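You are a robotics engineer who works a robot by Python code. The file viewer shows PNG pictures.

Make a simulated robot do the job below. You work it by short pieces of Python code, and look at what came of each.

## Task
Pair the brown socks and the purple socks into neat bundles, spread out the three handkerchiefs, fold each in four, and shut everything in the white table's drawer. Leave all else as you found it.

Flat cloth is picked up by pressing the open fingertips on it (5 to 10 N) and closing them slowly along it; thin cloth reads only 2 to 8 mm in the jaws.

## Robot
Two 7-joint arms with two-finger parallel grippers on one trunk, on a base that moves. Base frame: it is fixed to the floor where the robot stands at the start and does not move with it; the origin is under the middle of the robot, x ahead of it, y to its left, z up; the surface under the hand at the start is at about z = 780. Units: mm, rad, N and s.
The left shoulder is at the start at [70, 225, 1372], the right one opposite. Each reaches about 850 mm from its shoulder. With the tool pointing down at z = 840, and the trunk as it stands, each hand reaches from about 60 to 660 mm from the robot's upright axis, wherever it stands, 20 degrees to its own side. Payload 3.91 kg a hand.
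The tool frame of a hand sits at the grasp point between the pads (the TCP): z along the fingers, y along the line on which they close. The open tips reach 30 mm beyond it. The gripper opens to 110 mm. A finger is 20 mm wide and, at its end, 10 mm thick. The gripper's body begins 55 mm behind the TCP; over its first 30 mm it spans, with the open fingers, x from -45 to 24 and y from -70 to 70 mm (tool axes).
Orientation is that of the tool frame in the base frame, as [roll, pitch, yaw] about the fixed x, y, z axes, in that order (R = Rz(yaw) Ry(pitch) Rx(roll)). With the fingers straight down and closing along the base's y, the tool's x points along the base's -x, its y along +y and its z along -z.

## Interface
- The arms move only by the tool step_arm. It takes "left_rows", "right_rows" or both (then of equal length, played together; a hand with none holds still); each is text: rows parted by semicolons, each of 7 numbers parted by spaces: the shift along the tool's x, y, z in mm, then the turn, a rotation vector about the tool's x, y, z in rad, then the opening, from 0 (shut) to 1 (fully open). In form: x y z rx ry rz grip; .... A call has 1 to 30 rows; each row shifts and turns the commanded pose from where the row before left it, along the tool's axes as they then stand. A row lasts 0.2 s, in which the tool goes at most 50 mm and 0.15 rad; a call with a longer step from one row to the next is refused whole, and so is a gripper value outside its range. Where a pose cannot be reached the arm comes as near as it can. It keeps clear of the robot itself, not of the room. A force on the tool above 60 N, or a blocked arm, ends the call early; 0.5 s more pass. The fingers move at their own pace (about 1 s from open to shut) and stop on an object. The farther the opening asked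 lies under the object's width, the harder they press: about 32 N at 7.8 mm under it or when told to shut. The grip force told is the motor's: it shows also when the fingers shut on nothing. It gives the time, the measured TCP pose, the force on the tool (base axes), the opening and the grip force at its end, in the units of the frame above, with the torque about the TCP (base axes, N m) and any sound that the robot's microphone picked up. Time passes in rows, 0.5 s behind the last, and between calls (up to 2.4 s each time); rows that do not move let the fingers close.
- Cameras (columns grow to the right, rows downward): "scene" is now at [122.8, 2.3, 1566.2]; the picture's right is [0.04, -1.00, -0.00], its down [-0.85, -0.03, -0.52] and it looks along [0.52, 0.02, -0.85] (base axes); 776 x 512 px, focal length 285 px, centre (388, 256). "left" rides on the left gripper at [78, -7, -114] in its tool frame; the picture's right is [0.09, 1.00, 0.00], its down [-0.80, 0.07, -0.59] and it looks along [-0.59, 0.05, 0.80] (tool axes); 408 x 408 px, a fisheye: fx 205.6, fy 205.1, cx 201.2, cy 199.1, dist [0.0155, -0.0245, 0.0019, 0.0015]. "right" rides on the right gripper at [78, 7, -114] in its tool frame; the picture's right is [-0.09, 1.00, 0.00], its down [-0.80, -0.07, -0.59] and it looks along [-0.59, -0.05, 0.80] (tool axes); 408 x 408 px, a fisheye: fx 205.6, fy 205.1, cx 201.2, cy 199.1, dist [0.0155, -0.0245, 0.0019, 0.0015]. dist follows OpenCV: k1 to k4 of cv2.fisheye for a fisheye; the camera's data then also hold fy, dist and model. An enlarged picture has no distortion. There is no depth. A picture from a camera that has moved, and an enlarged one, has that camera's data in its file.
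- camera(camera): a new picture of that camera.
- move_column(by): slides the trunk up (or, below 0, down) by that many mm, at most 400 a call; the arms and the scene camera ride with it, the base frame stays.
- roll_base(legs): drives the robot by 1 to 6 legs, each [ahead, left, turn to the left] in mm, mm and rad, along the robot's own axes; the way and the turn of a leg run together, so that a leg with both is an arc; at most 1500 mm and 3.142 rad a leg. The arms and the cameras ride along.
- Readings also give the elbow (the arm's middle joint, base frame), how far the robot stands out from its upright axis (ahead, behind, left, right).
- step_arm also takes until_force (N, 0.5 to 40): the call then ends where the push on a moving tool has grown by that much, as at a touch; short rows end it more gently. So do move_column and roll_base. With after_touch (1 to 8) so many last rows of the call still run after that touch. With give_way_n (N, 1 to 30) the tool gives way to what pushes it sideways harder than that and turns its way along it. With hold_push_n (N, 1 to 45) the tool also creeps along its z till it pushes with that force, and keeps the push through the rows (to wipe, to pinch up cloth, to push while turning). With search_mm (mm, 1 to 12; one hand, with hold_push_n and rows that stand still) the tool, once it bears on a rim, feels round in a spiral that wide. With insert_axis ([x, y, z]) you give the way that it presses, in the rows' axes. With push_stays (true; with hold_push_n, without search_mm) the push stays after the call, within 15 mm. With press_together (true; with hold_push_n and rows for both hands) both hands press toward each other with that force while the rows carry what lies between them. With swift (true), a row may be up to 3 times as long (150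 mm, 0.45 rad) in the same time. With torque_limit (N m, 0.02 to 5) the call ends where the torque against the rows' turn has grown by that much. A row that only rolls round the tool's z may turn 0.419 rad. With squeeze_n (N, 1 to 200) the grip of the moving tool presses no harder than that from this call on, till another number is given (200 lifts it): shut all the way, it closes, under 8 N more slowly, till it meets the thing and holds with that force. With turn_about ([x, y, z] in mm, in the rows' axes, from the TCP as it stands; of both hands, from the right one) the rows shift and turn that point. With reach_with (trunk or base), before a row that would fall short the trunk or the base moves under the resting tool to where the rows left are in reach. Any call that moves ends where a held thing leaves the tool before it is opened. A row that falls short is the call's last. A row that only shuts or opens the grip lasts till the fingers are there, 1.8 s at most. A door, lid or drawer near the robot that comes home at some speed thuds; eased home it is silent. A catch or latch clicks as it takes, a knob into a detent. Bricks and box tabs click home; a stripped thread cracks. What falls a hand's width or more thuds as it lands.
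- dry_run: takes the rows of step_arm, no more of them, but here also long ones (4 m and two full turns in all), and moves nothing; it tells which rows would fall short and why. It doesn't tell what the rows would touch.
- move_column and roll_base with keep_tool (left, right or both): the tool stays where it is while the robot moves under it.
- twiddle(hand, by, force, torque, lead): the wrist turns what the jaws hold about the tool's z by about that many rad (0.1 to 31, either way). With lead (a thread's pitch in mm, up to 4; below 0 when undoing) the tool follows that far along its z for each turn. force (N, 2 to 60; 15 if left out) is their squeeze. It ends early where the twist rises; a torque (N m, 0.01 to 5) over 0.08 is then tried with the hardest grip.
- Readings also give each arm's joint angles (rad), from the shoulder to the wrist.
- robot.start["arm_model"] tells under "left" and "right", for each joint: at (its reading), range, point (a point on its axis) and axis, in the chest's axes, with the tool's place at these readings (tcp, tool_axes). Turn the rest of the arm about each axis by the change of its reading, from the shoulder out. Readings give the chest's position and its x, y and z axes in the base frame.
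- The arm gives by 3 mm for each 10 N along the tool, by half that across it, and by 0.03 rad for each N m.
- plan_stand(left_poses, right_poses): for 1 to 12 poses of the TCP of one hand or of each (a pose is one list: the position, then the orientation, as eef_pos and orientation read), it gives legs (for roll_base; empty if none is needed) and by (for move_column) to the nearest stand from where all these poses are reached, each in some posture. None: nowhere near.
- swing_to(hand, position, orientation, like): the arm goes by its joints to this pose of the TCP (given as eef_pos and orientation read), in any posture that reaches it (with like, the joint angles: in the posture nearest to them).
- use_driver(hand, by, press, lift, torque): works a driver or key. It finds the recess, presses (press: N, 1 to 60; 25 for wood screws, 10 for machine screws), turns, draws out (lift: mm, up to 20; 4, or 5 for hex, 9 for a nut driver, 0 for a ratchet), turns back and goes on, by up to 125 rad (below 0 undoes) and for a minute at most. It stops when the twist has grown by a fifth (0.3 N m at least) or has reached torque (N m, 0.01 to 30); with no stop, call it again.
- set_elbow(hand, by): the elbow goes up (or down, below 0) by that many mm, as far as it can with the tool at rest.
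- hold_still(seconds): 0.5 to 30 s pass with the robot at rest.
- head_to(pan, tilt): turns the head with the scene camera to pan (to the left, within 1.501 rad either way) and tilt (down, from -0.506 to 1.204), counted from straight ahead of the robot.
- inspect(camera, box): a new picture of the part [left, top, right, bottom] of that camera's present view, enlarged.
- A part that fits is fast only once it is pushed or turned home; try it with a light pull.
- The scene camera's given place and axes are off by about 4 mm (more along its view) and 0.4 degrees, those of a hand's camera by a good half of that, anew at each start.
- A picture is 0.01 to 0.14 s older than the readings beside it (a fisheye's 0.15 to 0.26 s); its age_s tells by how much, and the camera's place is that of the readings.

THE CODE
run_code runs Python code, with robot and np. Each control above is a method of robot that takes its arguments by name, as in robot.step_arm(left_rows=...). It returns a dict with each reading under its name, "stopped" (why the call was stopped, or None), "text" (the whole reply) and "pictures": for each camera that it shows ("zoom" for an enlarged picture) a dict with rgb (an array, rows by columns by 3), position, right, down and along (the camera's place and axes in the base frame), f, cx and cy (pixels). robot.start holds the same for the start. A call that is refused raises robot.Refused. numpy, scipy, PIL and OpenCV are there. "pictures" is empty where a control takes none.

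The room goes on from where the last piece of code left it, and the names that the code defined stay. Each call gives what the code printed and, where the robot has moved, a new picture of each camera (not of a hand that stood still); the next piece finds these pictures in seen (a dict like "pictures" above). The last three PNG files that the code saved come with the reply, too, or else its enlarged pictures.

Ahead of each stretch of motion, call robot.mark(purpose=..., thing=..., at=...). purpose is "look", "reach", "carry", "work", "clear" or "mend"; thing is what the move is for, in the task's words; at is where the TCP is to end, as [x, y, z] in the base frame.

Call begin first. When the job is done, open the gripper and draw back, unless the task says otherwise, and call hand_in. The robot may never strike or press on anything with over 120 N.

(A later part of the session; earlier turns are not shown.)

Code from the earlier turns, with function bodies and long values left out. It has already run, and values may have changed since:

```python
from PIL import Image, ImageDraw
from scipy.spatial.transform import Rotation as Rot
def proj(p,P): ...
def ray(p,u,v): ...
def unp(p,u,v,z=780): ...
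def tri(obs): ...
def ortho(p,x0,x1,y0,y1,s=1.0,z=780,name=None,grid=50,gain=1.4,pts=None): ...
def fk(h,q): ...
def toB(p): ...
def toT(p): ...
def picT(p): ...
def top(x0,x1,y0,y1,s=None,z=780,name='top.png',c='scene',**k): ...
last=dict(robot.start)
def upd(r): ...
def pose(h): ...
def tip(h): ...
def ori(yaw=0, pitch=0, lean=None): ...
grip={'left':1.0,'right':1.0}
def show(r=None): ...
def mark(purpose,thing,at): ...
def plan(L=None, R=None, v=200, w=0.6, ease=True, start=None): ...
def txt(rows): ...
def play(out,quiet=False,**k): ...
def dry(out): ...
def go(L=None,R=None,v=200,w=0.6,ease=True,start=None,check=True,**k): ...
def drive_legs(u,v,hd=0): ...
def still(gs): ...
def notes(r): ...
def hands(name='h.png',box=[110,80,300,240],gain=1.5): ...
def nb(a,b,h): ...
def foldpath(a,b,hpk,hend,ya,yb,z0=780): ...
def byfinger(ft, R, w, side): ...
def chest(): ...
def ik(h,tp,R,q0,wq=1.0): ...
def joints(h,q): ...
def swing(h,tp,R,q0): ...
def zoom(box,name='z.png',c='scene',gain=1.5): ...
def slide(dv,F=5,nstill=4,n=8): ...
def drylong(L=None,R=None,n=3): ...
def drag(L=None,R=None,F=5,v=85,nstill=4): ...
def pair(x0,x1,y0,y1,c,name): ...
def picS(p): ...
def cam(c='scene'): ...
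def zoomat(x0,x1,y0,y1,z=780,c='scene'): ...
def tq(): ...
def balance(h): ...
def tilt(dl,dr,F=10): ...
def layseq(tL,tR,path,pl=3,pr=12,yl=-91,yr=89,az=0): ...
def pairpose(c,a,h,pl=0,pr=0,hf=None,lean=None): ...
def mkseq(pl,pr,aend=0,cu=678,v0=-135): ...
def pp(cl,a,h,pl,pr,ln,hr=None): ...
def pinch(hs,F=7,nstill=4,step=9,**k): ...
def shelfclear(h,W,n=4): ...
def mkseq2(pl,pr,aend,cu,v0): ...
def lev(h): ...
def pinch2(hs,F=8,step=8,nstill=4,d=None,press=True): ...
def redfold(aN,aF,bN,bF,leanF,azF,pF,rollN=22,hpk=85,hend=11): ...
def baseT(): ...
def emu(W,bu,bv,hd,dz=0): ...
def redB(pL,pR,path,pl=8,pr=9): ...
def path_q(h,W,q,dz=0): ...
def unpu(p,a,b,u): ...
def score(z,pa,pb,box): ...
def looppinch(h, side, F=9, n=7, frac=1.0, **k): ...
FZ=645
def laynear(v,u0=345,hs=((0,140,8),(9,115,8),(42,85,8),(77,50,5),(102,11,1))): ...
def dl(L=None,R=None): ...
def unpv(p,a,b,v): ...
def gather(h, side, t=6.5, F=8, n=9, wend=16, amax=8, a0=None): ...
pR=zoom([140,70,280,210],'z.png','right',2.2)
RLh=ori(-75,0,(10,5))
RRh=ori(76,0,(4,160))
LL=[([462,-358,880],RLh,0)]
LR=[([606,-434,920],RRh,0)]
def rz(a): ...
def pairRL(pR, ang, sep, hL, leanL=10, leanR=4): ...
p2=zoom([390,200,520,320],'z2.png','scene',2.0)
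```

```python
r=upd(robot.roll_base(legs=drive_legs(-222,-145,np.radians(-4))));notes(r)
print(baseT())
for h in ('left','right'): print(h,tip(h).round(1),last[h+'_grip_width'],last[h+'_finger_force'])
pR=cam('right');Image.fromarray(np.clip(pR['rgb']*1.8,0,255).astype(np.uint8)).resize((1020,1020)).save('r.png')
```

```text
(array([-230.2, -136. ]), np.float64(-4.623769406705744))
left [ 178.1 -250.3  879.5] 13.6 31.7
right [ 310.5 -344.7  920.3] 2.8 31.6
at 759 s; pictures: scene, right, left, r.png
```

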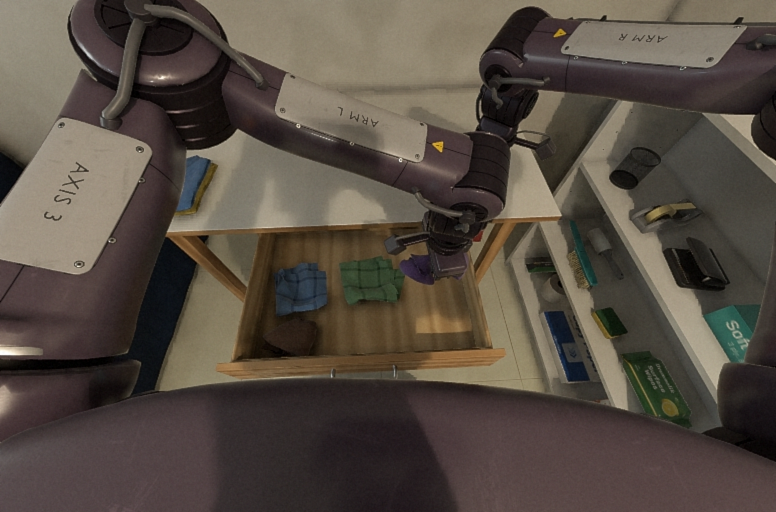

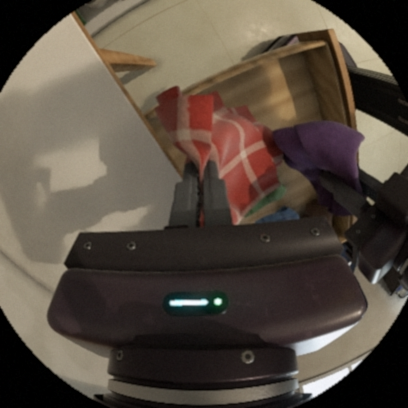

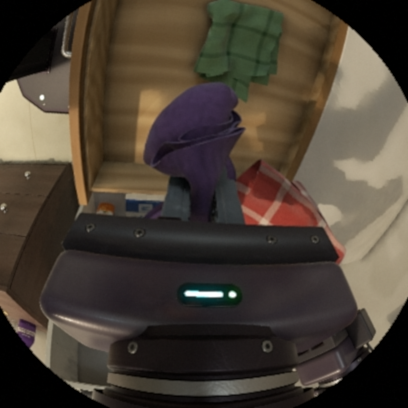

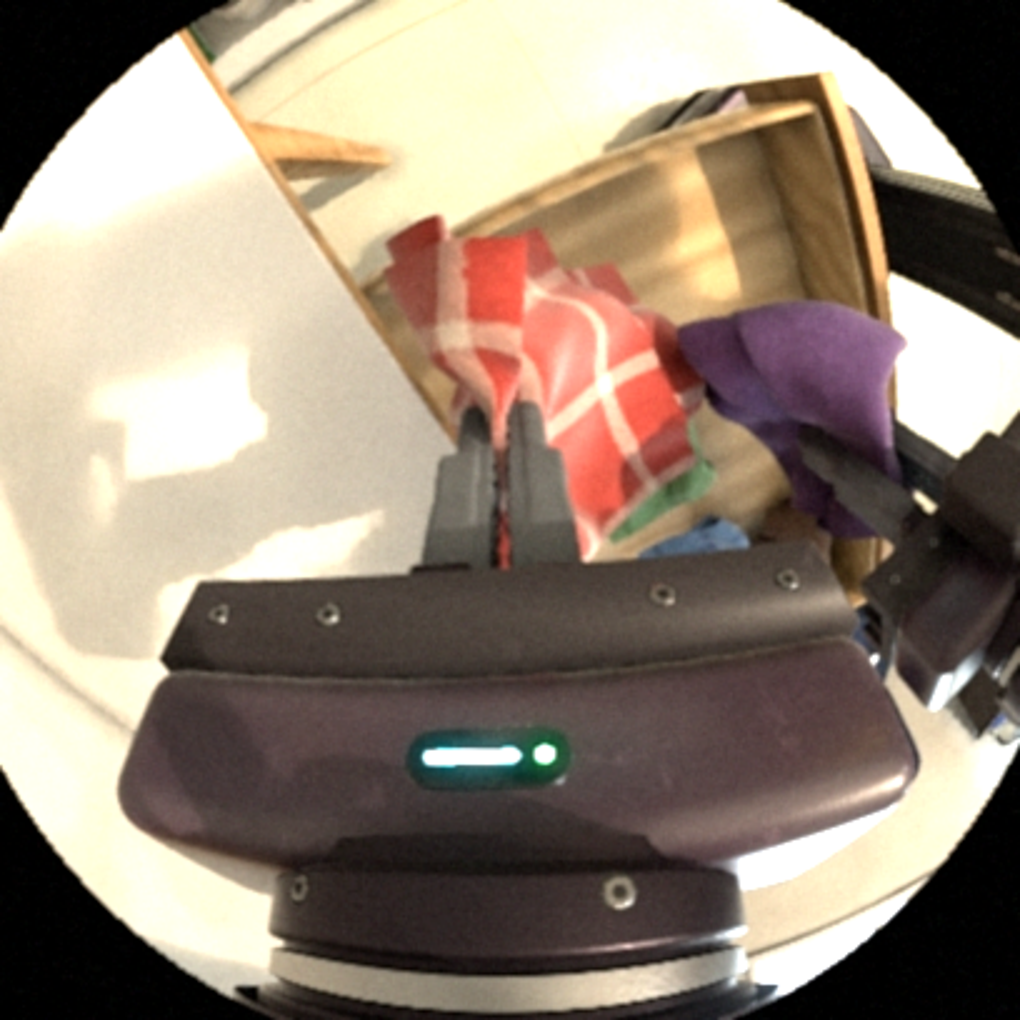

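```python
ps=zoom([430,310,520,372],'z.png','scene',1.6)
pr=zoom([285,15,355,85],'z2.png','right',1.4)
top(20,400,-400,200,z=647,name='top.png',grid=20,gain=1.8)
for z in (735,750):
    print(z,proj(ps,[[36,-379,z],[15,-402,z],[33,-402,z]]).round().tolist(),proj(pr,[[36,-379,z],[15,-402,z],[33,-402,z]]).round().tolist())
```

```text
735 [[516.0, 320.0], [620.0, 397.0], [603.0, 328.0]] [[109.0, 243.0], [137.0, 192.0], [114.0, 207.0]]
750 [[533.0, 307.0], [640.0, 385.0], [622.0, 314.0]] [[123.0, 238.0], [153.0, 183.0], [129.0, 198.0]]
at 761 s; pictures: z.png, z2.png, top.png
```

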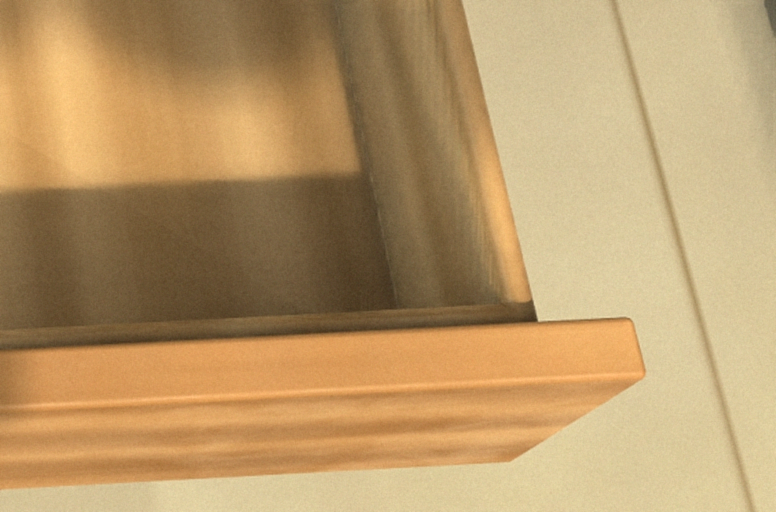

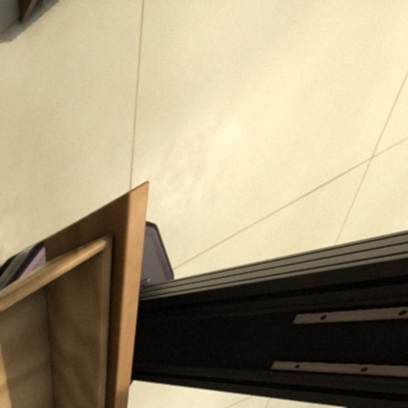

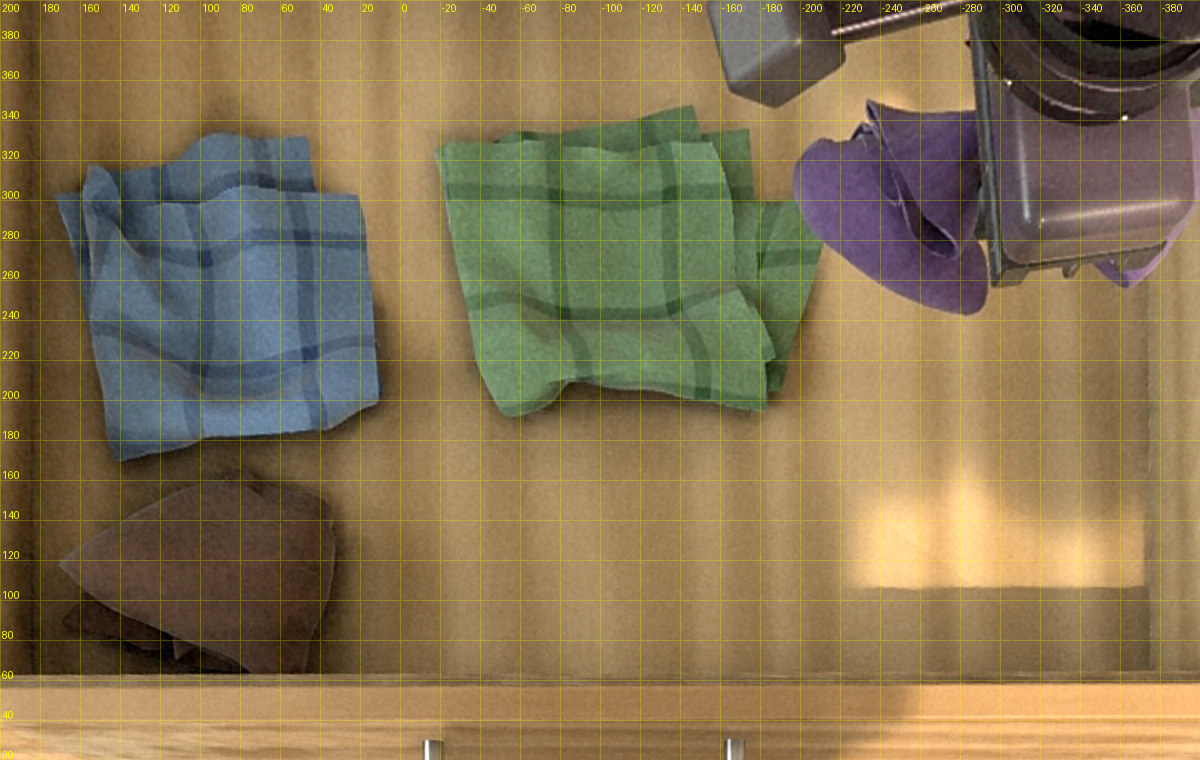

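```python
a0=baseT()[1]-3.168
pR0=tip('right');seq=[pairRL(pR0+(np.array([130,-162,815])-pR0)*f+[0,0,zz],a0+(-72-a0)*fa,162,hl) for f,fa,zz,hl in ((0.33,0.35,12,862),(0.67,0.72,18,830),(0.93,1,12,794),(1,1,0,775))]
out=plan(L=[s[0] for s in seq],R=[s[1] for s in seq],v=110,w=0.45);t_=dry(out)
if 'fall short' not in t_:
    r=play(out)
    for h in ('left','right'): print(h,tip(h).round(1),last[h+'_grip_width'],last[h+'_finger_force'])
    ps=zoom([330,270,470,370],'z.png','scene',1.8)
    pr=zoom([130,60,330,240],'z2.png','right',2.0)
    pl=zoom([200,110,370,280],'z3.png','left',2.0)
```

```text
dry(16): every row is in reach
left [159.   -3.2 775.2] 13.0 29.7
right [ 130.7 -161.7  815.4] 2.8 31.4
at 765 s; pictures: scene, right, left, z.png, z2.png, z3.png
```

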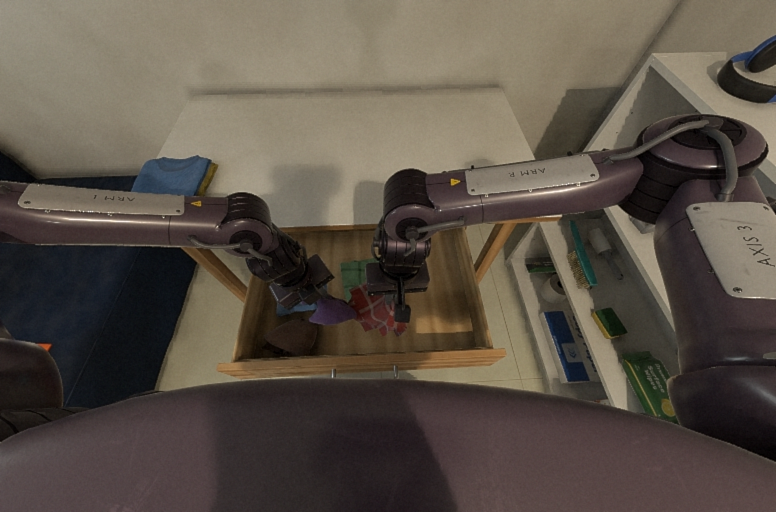

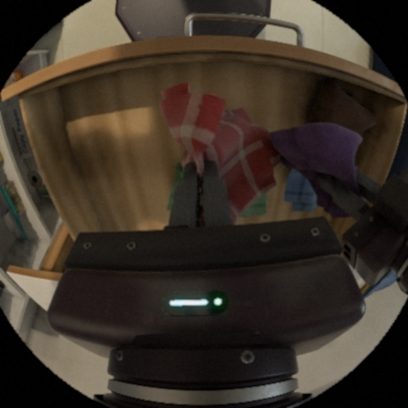

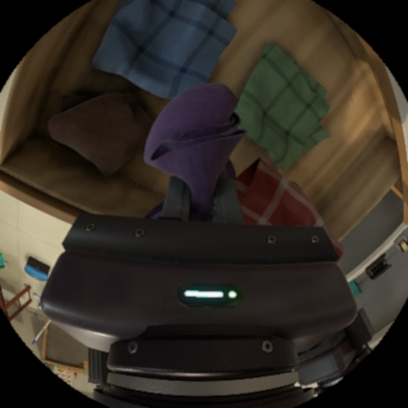

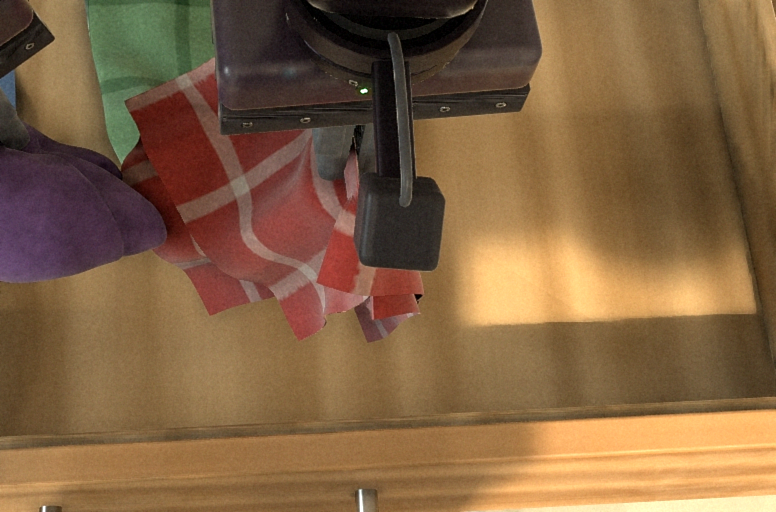

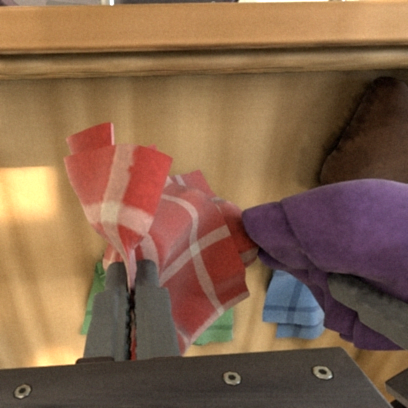

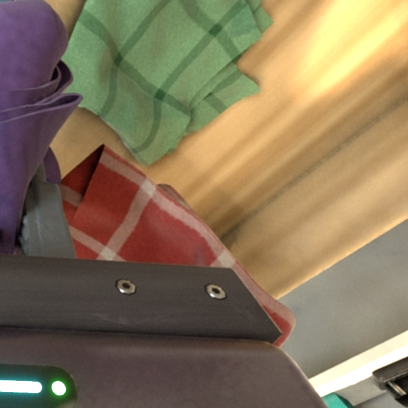

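```python
X,e=tri([(ps,211,315),(pr,200,171)]);print('K corner',X.round(),np.round(e,1).tolist())
X,e=tri([(ps,125,100),(pr,249,294),(pl,104,145)]);print('fold end',X.round(),np.round(e,1).tolist())
X,e=tri([(ps,318,283),(pr,172,158)]);print('crest',X.round(),np.round(e,1).tolist())
X,e=tri([(ps,420,314),(pr,67,139)]);print('inner',X.round(),np.round(e,1).tolist())
for nm,a in (('lower near',(368,342)),('top corner',(298,341))):
    print(nm,[(unp(ps,*a,z).round().tolist(),proj(pr,unp(ps,*a,z)).round().tolist()) for z in (680,700,720,740,760)])
print('lower far',[(unp(pl,162,184,z).round().tolist()) for z in (680,700,720,740,760)])
```

```text
K corner [106. -95. 681.] [[-1.9, -4.1], [-1.0, -2.6]]
fold end [192. -59. 745.] [[-1.1, -2.9], [-1.0, -0.7], [-1.4, 1.0]]
crest [  73. -147.  824.] [[-2.4, -3.0], [-2.3, -3.3]]
inner [  72. -191.  777.] [[1.4, -0.4], [1.2, -0.3]]
lower near [([87.0, -172.0, 680.0], [107.0, 146.0]), ([82.0, -171.0, 700.0], [108.0, 141.0]), ([76.0, -170.0, 720.0], [109.0, 136.0]), ([71.0, -169.0, 740.0], [110.0, 129.0]), ([65.0, -168.0, 760.0], [111.0, 121.0])]
top corner [([89.0, -138.0, 680.0], [149.0, 148.0]), ([84.0, -138.0, 700.0], [152.0, 143.0]), ([78.0, -138.0, 720.0], [156.0, 138.0]), ([73.0, -138.0, 740.0], [160.0, 131.0]), ([67.0, -139.0, 760.0], [165.0, 123.0])]
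lower far [[191.0, -188.0, 680.0], [192.0, -166.0, 700.0], [194.0, -144.0, 720.0], [196.0, -122.0, 740.0], [198.0, -100.0, 760.0]]
at 765 s; pictures: none, as the robot has not moved
```

```python
def body(tp,R):
    return np.array([np.array(tp)+R@np.array([x,y,-85.]) for x in (-45,24) for y in (-70,70)]).round()
def pr2(pR,sep,hL,leanL,leanR,pit,ang=-68):
    a,b=pairRL(pR,ang,sep,hL,leanL,leanR)
    return (a[0],a[1]@Rot.from_euler('y',-pit,degrees=True).as_matrix(),0),b
print((ori(0,8)-ori(0,0)@Rot.from_euler('y',-8,degrees=True).as_matrix()).round(2).tolist())
seq=[pr2([113,-152,790],161,752,10,4,0),pr2([112,-162,766],160,722,10,4,2),pr2([114,-195,736],163,694,9,4,4),pr2([117,-235,701],169,675,8,3,6),pr2([119,-268,670],175,662,6,2,8),pr2([119,-282,656],178,657,4,1,8)]
a,b=seq[-1];print(a[0].round(),a[1].round(2).tolist());print(body(a[0],a[1]).tolist(),body(a[0]-a[1][:,1]*38,a[1]).tolist());print(body(b[0]-b[1][:,1]*25,b[1]).tolist())
out=plan(L=[s[0] for s in seq],R=[s[1] for s in seq],v=[60,75,85,85,75,60],w=0.45);t_=dry(out)
```

```text
[[0.0, 0.0, 0.0], [0.0, 0.0, 0.0], [0.0, 0.0, 0.0]]
[ 138. -105.  657.] [[0.8, 0.6, -0.08], [0.59, -0.8, -0.15], [-0.15, 0.07, -0.99]]
[[67.0, -63.0, 743.0], [151.0, -175.0, 752.0], [121.0, -23.0, 732.0], [206.0, -134.0, 742.0]] [[44.0, -33.0, 740.0], [128.0, -145.0, 750.0], [99.0, 7.0, 730.0], [183.0, -104.0, 739.0]]
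[[177.0, -371.0, 739.0], [157.0, -233.0, 742.0], [109.0, -381.0, 739.0], [89.0, -242.0, 742.0]]
dry(17): every row is in reach
at 765 s; pictures: scene
```

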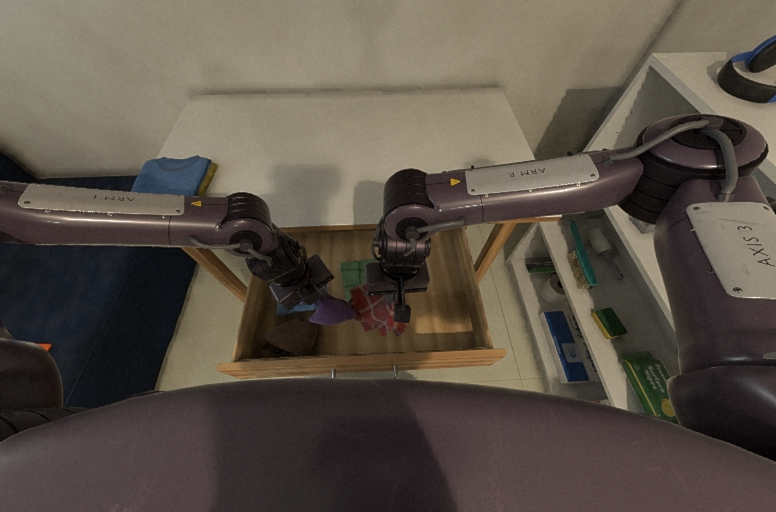

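```python
seq=[pr2([113,-148,790],161,752,10,4,0),pr2([112,-158,766],160,722,10,4,2),pr2([114,-191,736],163,694,9,4,4),pr2([117,-231,701],169,675,8,2,6),pr2([119,-264,670],175,662,6,0,8),pr2([119,-278,657],178,657,4,-2,8)]
out=plan(L=[s[0] for s in seq],R=[s[1] for s in seq],v=[60,75,85,85,75,60],w=0.45);t_=dry(out)
if 'fall short' not in t_:
    mark('carry','purple socks and red handkerchief',[119,-278,687])
    r=play(out)
    for h in ('left','right'): print(h,tip(h).round(1),last[h+'_grip_width'],last[h+'_finger_force'],last[h+'_contact_force'])
    ps=zoom([330,280,480,370],'z.png','scene',1.8)
    pr=zoom([130,60,350,240],'z2.png','right',2.2)
    pl=zoom([120,60,370,280],'z3.png','left',2.2)
```

```text
dry(17): every row is in reach
left [ 136.8 -100.5  656.7] 13.0 28.9 [0.8, 0.3, 1.3]
right [ 119.6 -277.7  656.2] 2.8 31.9 [0.7, 2.6, 0.1]
at 770 s; pictures: scene, right, left, z.png, z2.png, z3.png
```

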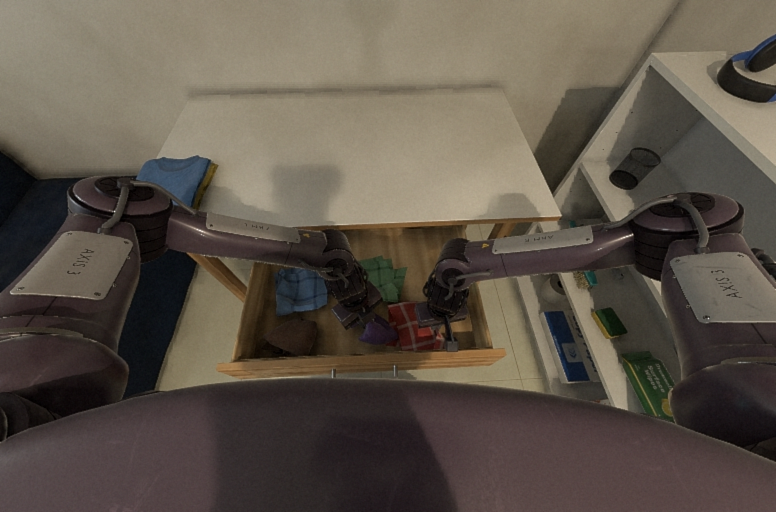

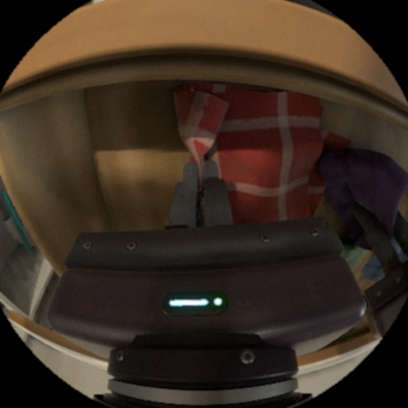

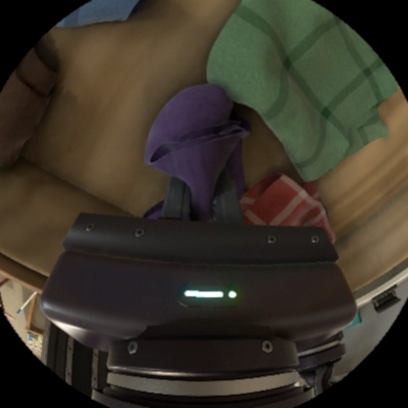

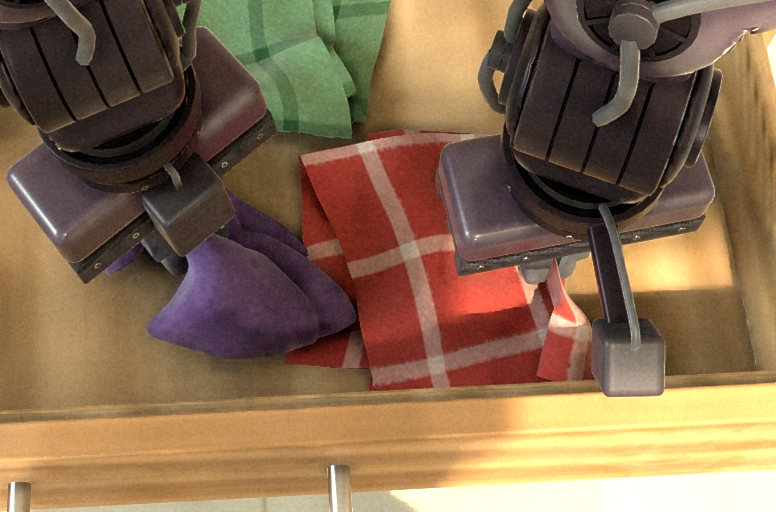

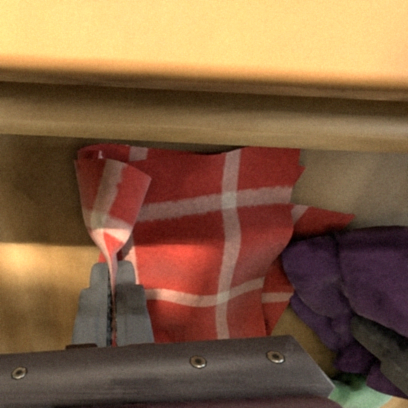

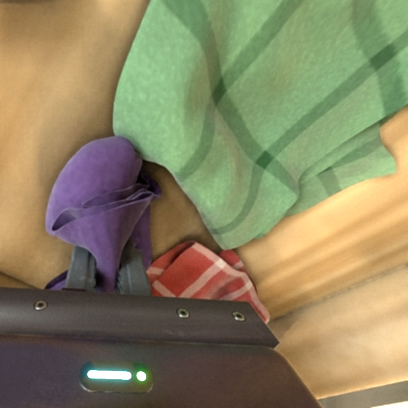

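```python
tl,tr=tip('left'),tip('right');Rl,Rr_=pose('left')[1],pose('right')[1]
dL=-Rl[:,1]*[1,1,0];dR=-Rr_[:,1]*[1,1,0]
mark('clear','purple socks and red handkerchief',tr+dR*26+[0,0,60])
r=go(L=[(tl+dL*33+[0,0,3],None,80)],R=[(tr+dR*25+[0,0,2],None,50)],v=40,ease=False,squeeze_n=200)
for h in ('left','right'): print(h,tip(h).round(1),last[h+'_grip_width'],last[h+'_contact_force'])
ps=zoom([330,280,480,370],'z.png','scene',1.8)
pr=zoom([130,60,350,240],'z2.png','right',2.2)
pl=zoom([100,60,350,280],'z3.png','left',2.2)
```

```text
left [116.8 -74.  658.9] 79.4 [1.6, -0.8, -1.0]
right [ 122.6 -303.   658.2] 49.6 [1.2, 1.7, 1.5]
at 771 s; pictures: scene, right, left, z.png, z2.png, z3.png
```

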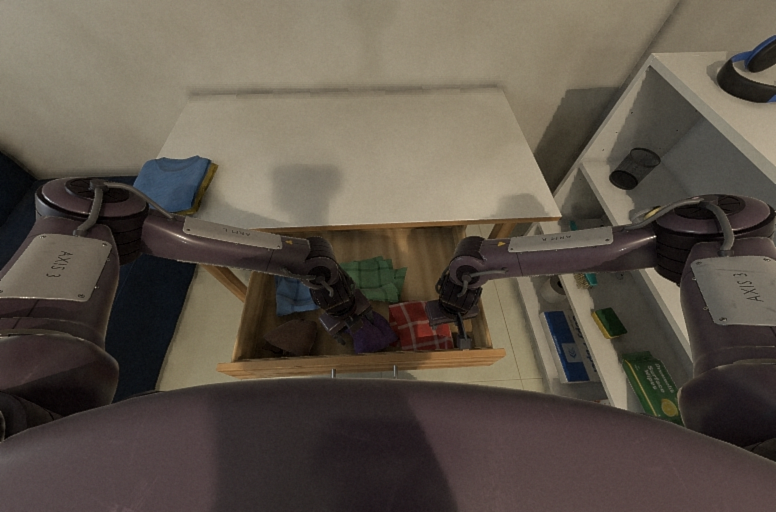

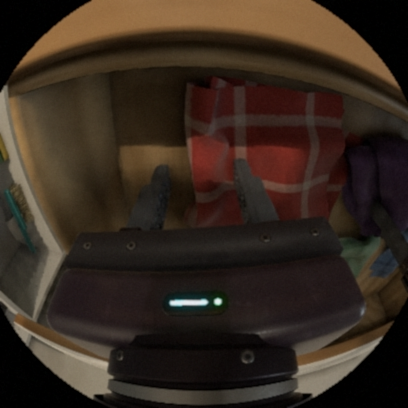

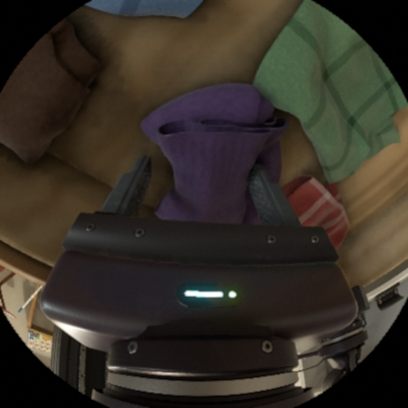

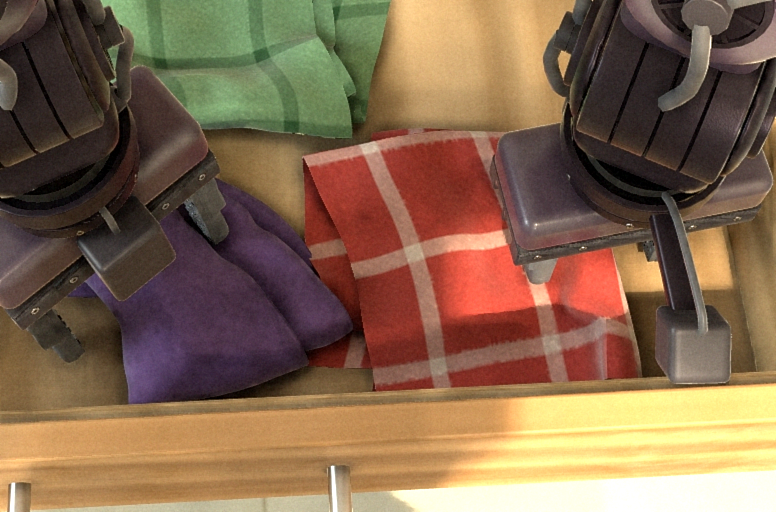

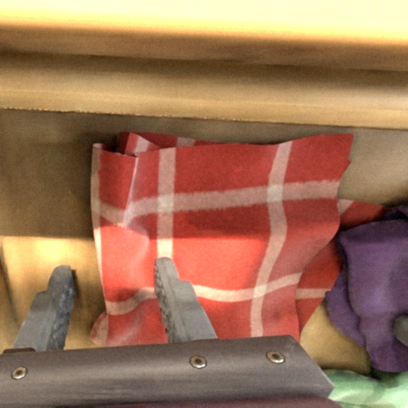

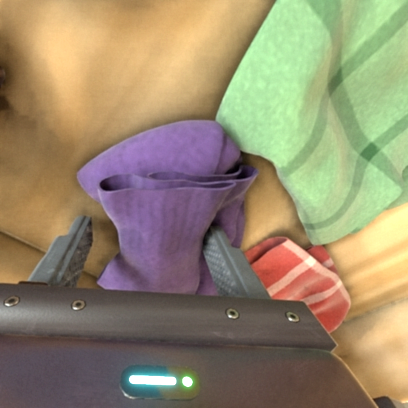

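```python
def two(A,B,pit,h=0,tilt=0.3):
    # hand pose from the contact lines (near edges) of the right (-y) finger A and left (+y) finger B
    A=np.array(A,float);B=np.array(B,float);d=B-A;yaw=np.degrees(np.arctan2(-d[0],d[1]));w=np.linalg.norm(d)-10
    R=ori(yaw,pit,(tilt,yaw+90));c=np.r_[(A+B)/2,FZ+h]-10*R[:,0]
    return c,R,w
s0=two((292,-207),(331,-133),27);s1=two((305,-207),(323,-171),27)
print(s0[0].round(1),s0[2],s1[0].round(1),s1[2]);print(body(s0[0],s0[1]).tolist(),body(s1[0],s1[1]).tolist(),(s0[0]+s0[1]@[100,7,-135]).round())
tl,tr=tip('left'),tip('right');Rl,Rr_=pose('left')[1],pose('right')[1]
Rp=ori(-90,15,(52,0));print(Rp.round(2).tolist())
WL=[(tl+[0,0,60],Rl,80),([90,-20,785],ori(-130,8,(12,0)),50),([30,40,800],ori(-112,10,(25,0)),20),([-15,60,790],ori(-100,12,(36,0)),0)]
WR=[(tr+[0,2,55],Rr_,50),([175,-265,735],ori(-5,12),58),([275,-200,715],ori(-22,24),68),(s0[0]+[-6,0,30],s0[1],s0[2])]
out=plan(L=WL,R=WR,v=[130,170,170,130],w=0.7);t_=dry(out)
print(dl(WL+[WL[-1]]*2+[([-15,20,705],Rp),([15,10,700],Rp),([200,10,700],Rp),([378,10,700],Rp)],WR+[s0,s1,(s1[0]+[-40,0,60],s1[1]),([230,-300,850],ori(0,15)),([230,-300,850],ori(0,15)),([230,-300,850],ori(0,15))]))
```

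```text
[ 319.4 -174.2  649.5] 73.64807230295268 [ 322.  -193.   649.5] 30.249223594996216
[[288.0, -237.0, 745.0], [353.0, -113.0, 746.0], [234.0, -208.0, 714.0], [299.0, -85.0, 715.0]] [[292.0, -257.0, 745.0], [354.0, -132.0, 746.0], [237.0, -229.0, 714.0], [299.0, -104.0, 715.0]] [189. -98. 724.]
[[0.2, 0.62, 0.76], [0.97, 0.0, -0.26], [-0.16, 0.79, -0.59]]
dry(12): left hand would fall short: row 8, 9, 10, 11, 12 (row 8: joint 4 at its end (1 is at the shoulder); short by 16.0 mm and 0.07 rad; the last pose is in reach with the trunk moved by 50.0 mm; with reach_with the robot looks for a place from which the rows are in reach)
left hand would fall short: row 3, 4, 5, 6, 7, 8 (row 3: joint 4 at its end (1 is at the shoulder); short by 47.0 mm and 0.192 rad; another posture of the arm reaches the last pose; with reach_with the robot looks for a place from
at 771 s; pictures: scene
```

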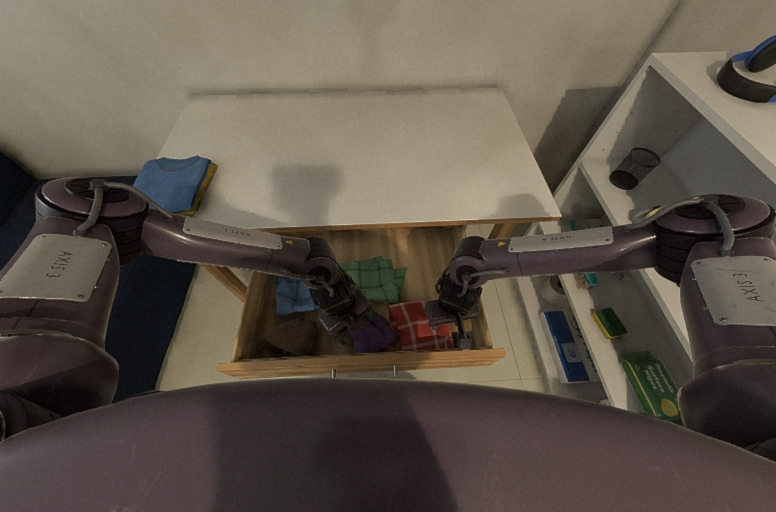

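```python
WL=[(tl+[0,0,55],Rl,80),([120,-50,755],ori(-135,8,(6,0)),60),([125,10,775],ori(-120,6,(10,0)),35),([125,50,780],ori(-110,5,(14,0)),20)]
out=plan(L=WL,R=WR,v=[130,170,170,130],w=0.7);t_=dry(out)
t2=dl(WL+[WL[-1]]*3,WR+[s0,s1,(s1[0]+[-40,0,60],s1[1])]);print(t2)
if 'fall short' not in t_:
    mark('reach','green handkerchief',s0[0]-30*s0[1][:,2])
    r=play(out)
    for h in ('left','right'): print(h,tip(h).round(1),last[h+'_grip_width'],last[h+'_contact_force'],lev(h))
    pR=cam('right');ortho(pR,170,380,-260,-20,4,650,'top.png',grid=20,gain=2.0,pts=[(292,-207),(331,-133)])
    ps=zoom([250,245,490,365],'z.png','scene',1.8)
```

```text
dry(12): every row is in reach
every row is in reach
left [124.1  50.1 780.1] 20.5 [1.8, 0.6, -1.3] 13.38
right [ 313.1 -173.8  679.3] 73.5 [0.9, 0.5, 1.2] 0.08
at 775 s; pictures: scene, right, left, top.png, z.png
```

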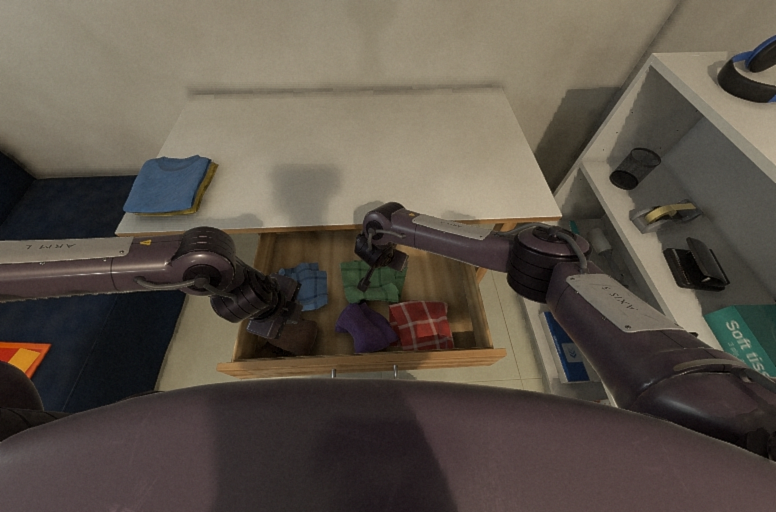

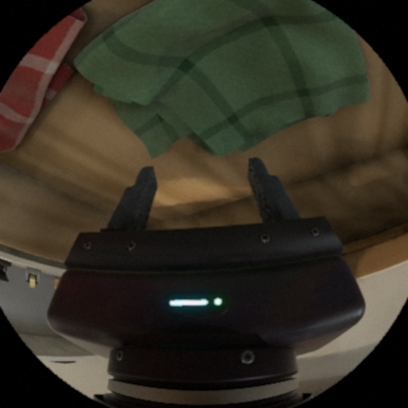

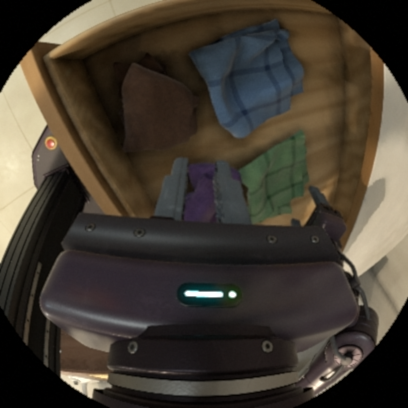

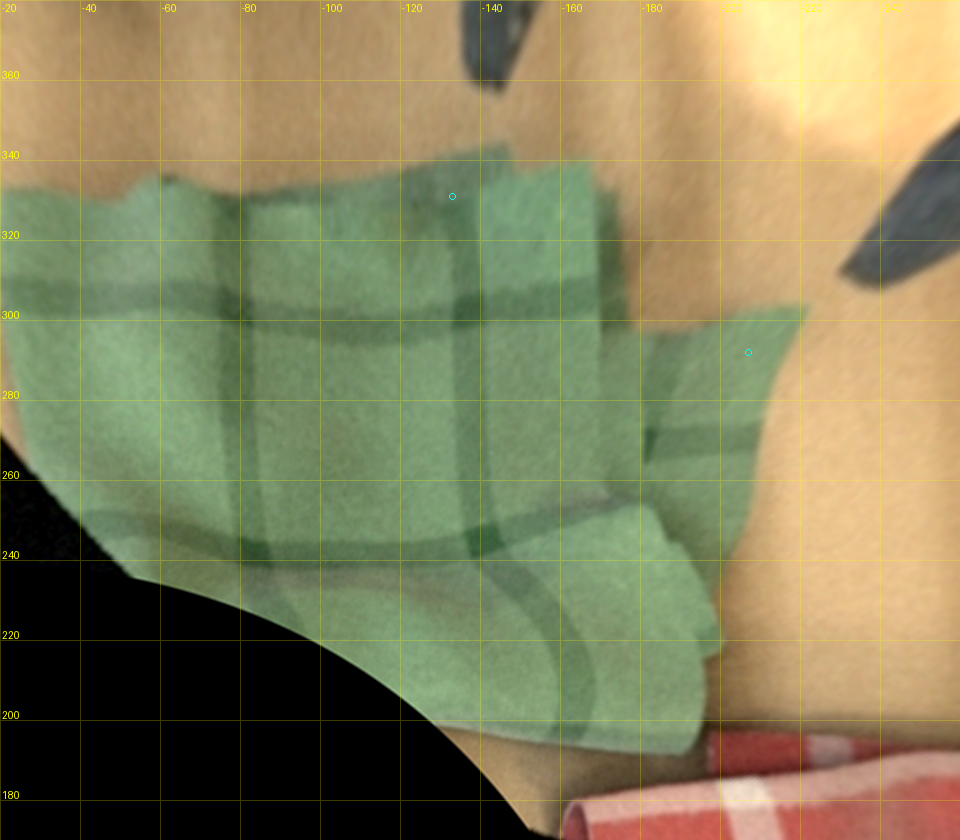

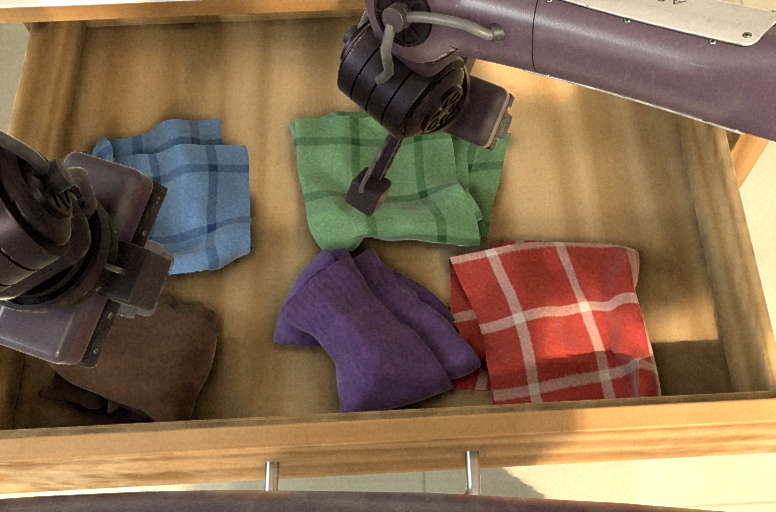

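```python
s0=two((291,-206),(328,-131),27)
r=go(R=[(s0[0]+[-2,1,5],s0[1],s0[2])],v=70)
T0=np.array(last['right_wrist_torque']);F0=np.array(last['right_contact_force'])
r=upd(robot.step_arm(right_rows=still([grip['right']]*5),hold_push_n=7,push_stays=True));notes(r)
h='right';print(tip(h).round(1),s0[0].round(1),lev(h),last[h+'_contact_force'],F0,np.round(pose(h)[1].T@toT(np.array(last[h+'_wrist_torque'])-T0),2).tolist())
pR=zoom([70,50,330,220],'z.png','right',2.2)
```

```text
[ 317.7 -171.5  652.3] [ 317.5 -172.5  649.5] 0.54 [-0.9, 1.7, 7.1] [1.7 0.1 0.9] [-0.08, -0.12, 0.08]
at 777 s; pictures: scene, right, z.png
```

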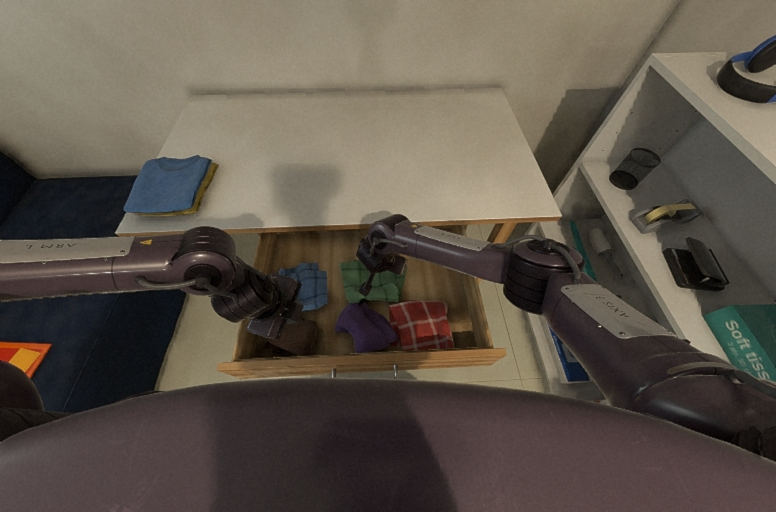

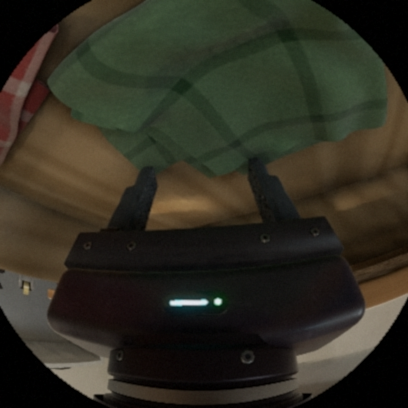

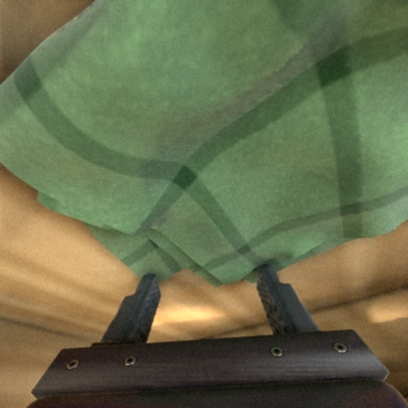

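```python
s1=two((303,-205),(320,-168),27,tilt=0.7)
z=tip('right')[2]
mark('work','green handkerchief',s1[0]-30*s1[1][:,2])
r=drag(R=[(s1[0],s1[1],s1[2])],F=7,v=16,nstill=0)
h='right';print(tip(h).round(1),s1[0].round(1),lev(h),last[h+'_contact_force'],last[h+'_grip_width'])
pR=zoom([70,50,330,220],'z.png','right',2.2)
ps=zoom([335,245,420,310],'z2.png','scene',1.8)
```

```text
[ 319.7 -190.5  652.3] [ 319.6 -190.3  649.5] 0.9 [0.7, 3.4, 6.4] 30.7
at 779 s; pictures: scene, right, z.png, z2.png
```

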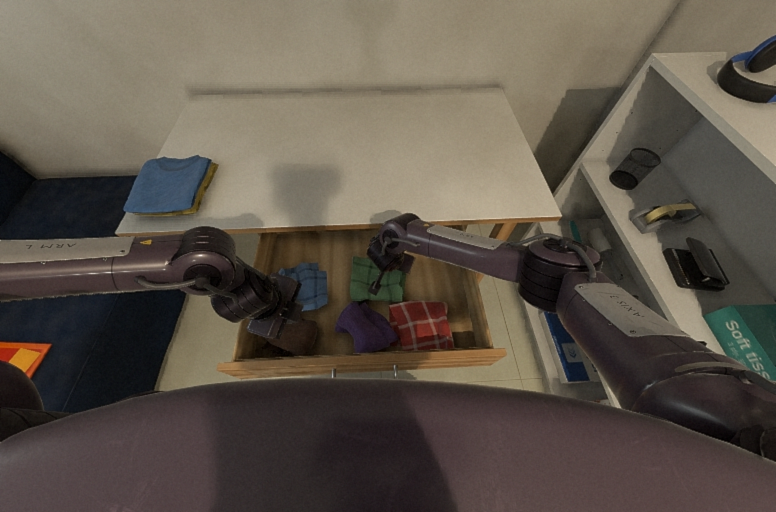

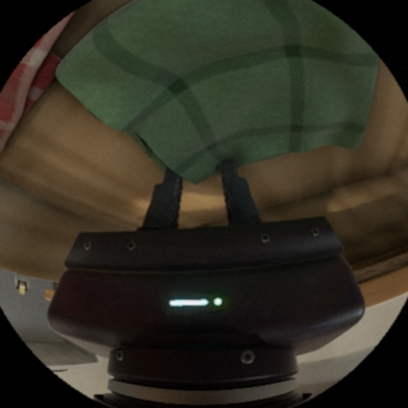

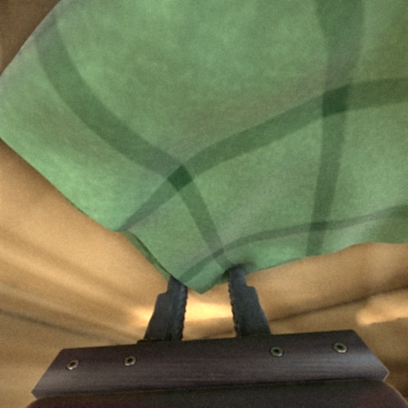

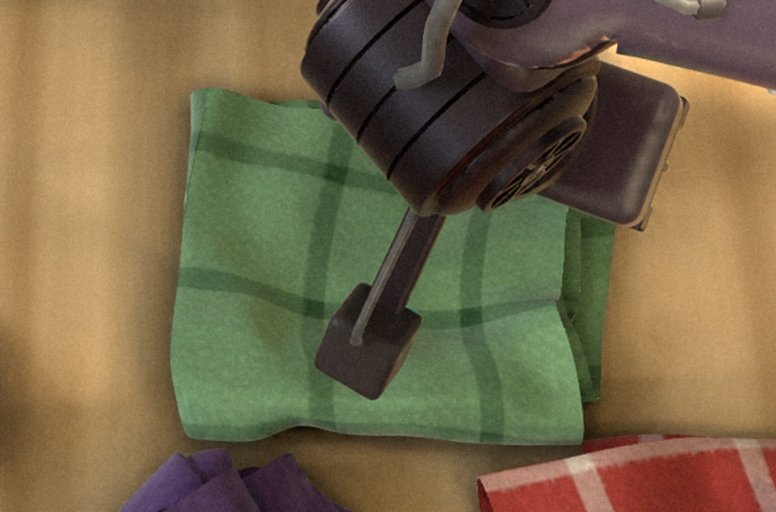

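```python
mark('clear','green handkerchief',[250,-380,830])
t=tip('right');Rr_=pose('right')[1]
r=go(R=[(t+[-3,0,22],Rr_,31),([285,-250,730],ori(-15,22),31),([250,-380,800],ori(5,10),31)],v=[70,150,200])
ps=top(40,400,-400,200,z=650,name='top.png',grid=20,gain=1.8)
p2=zoom([335,250,460,360],'z.png','scene',1.8)
pR=cam('right');ortho(pR,20,400,-400,0,2.6,652,'t2.png',grid=20,gain=2.0)
```

```text
at 781 s; pictures: scene, right, top.png, z.png, t2.png
```

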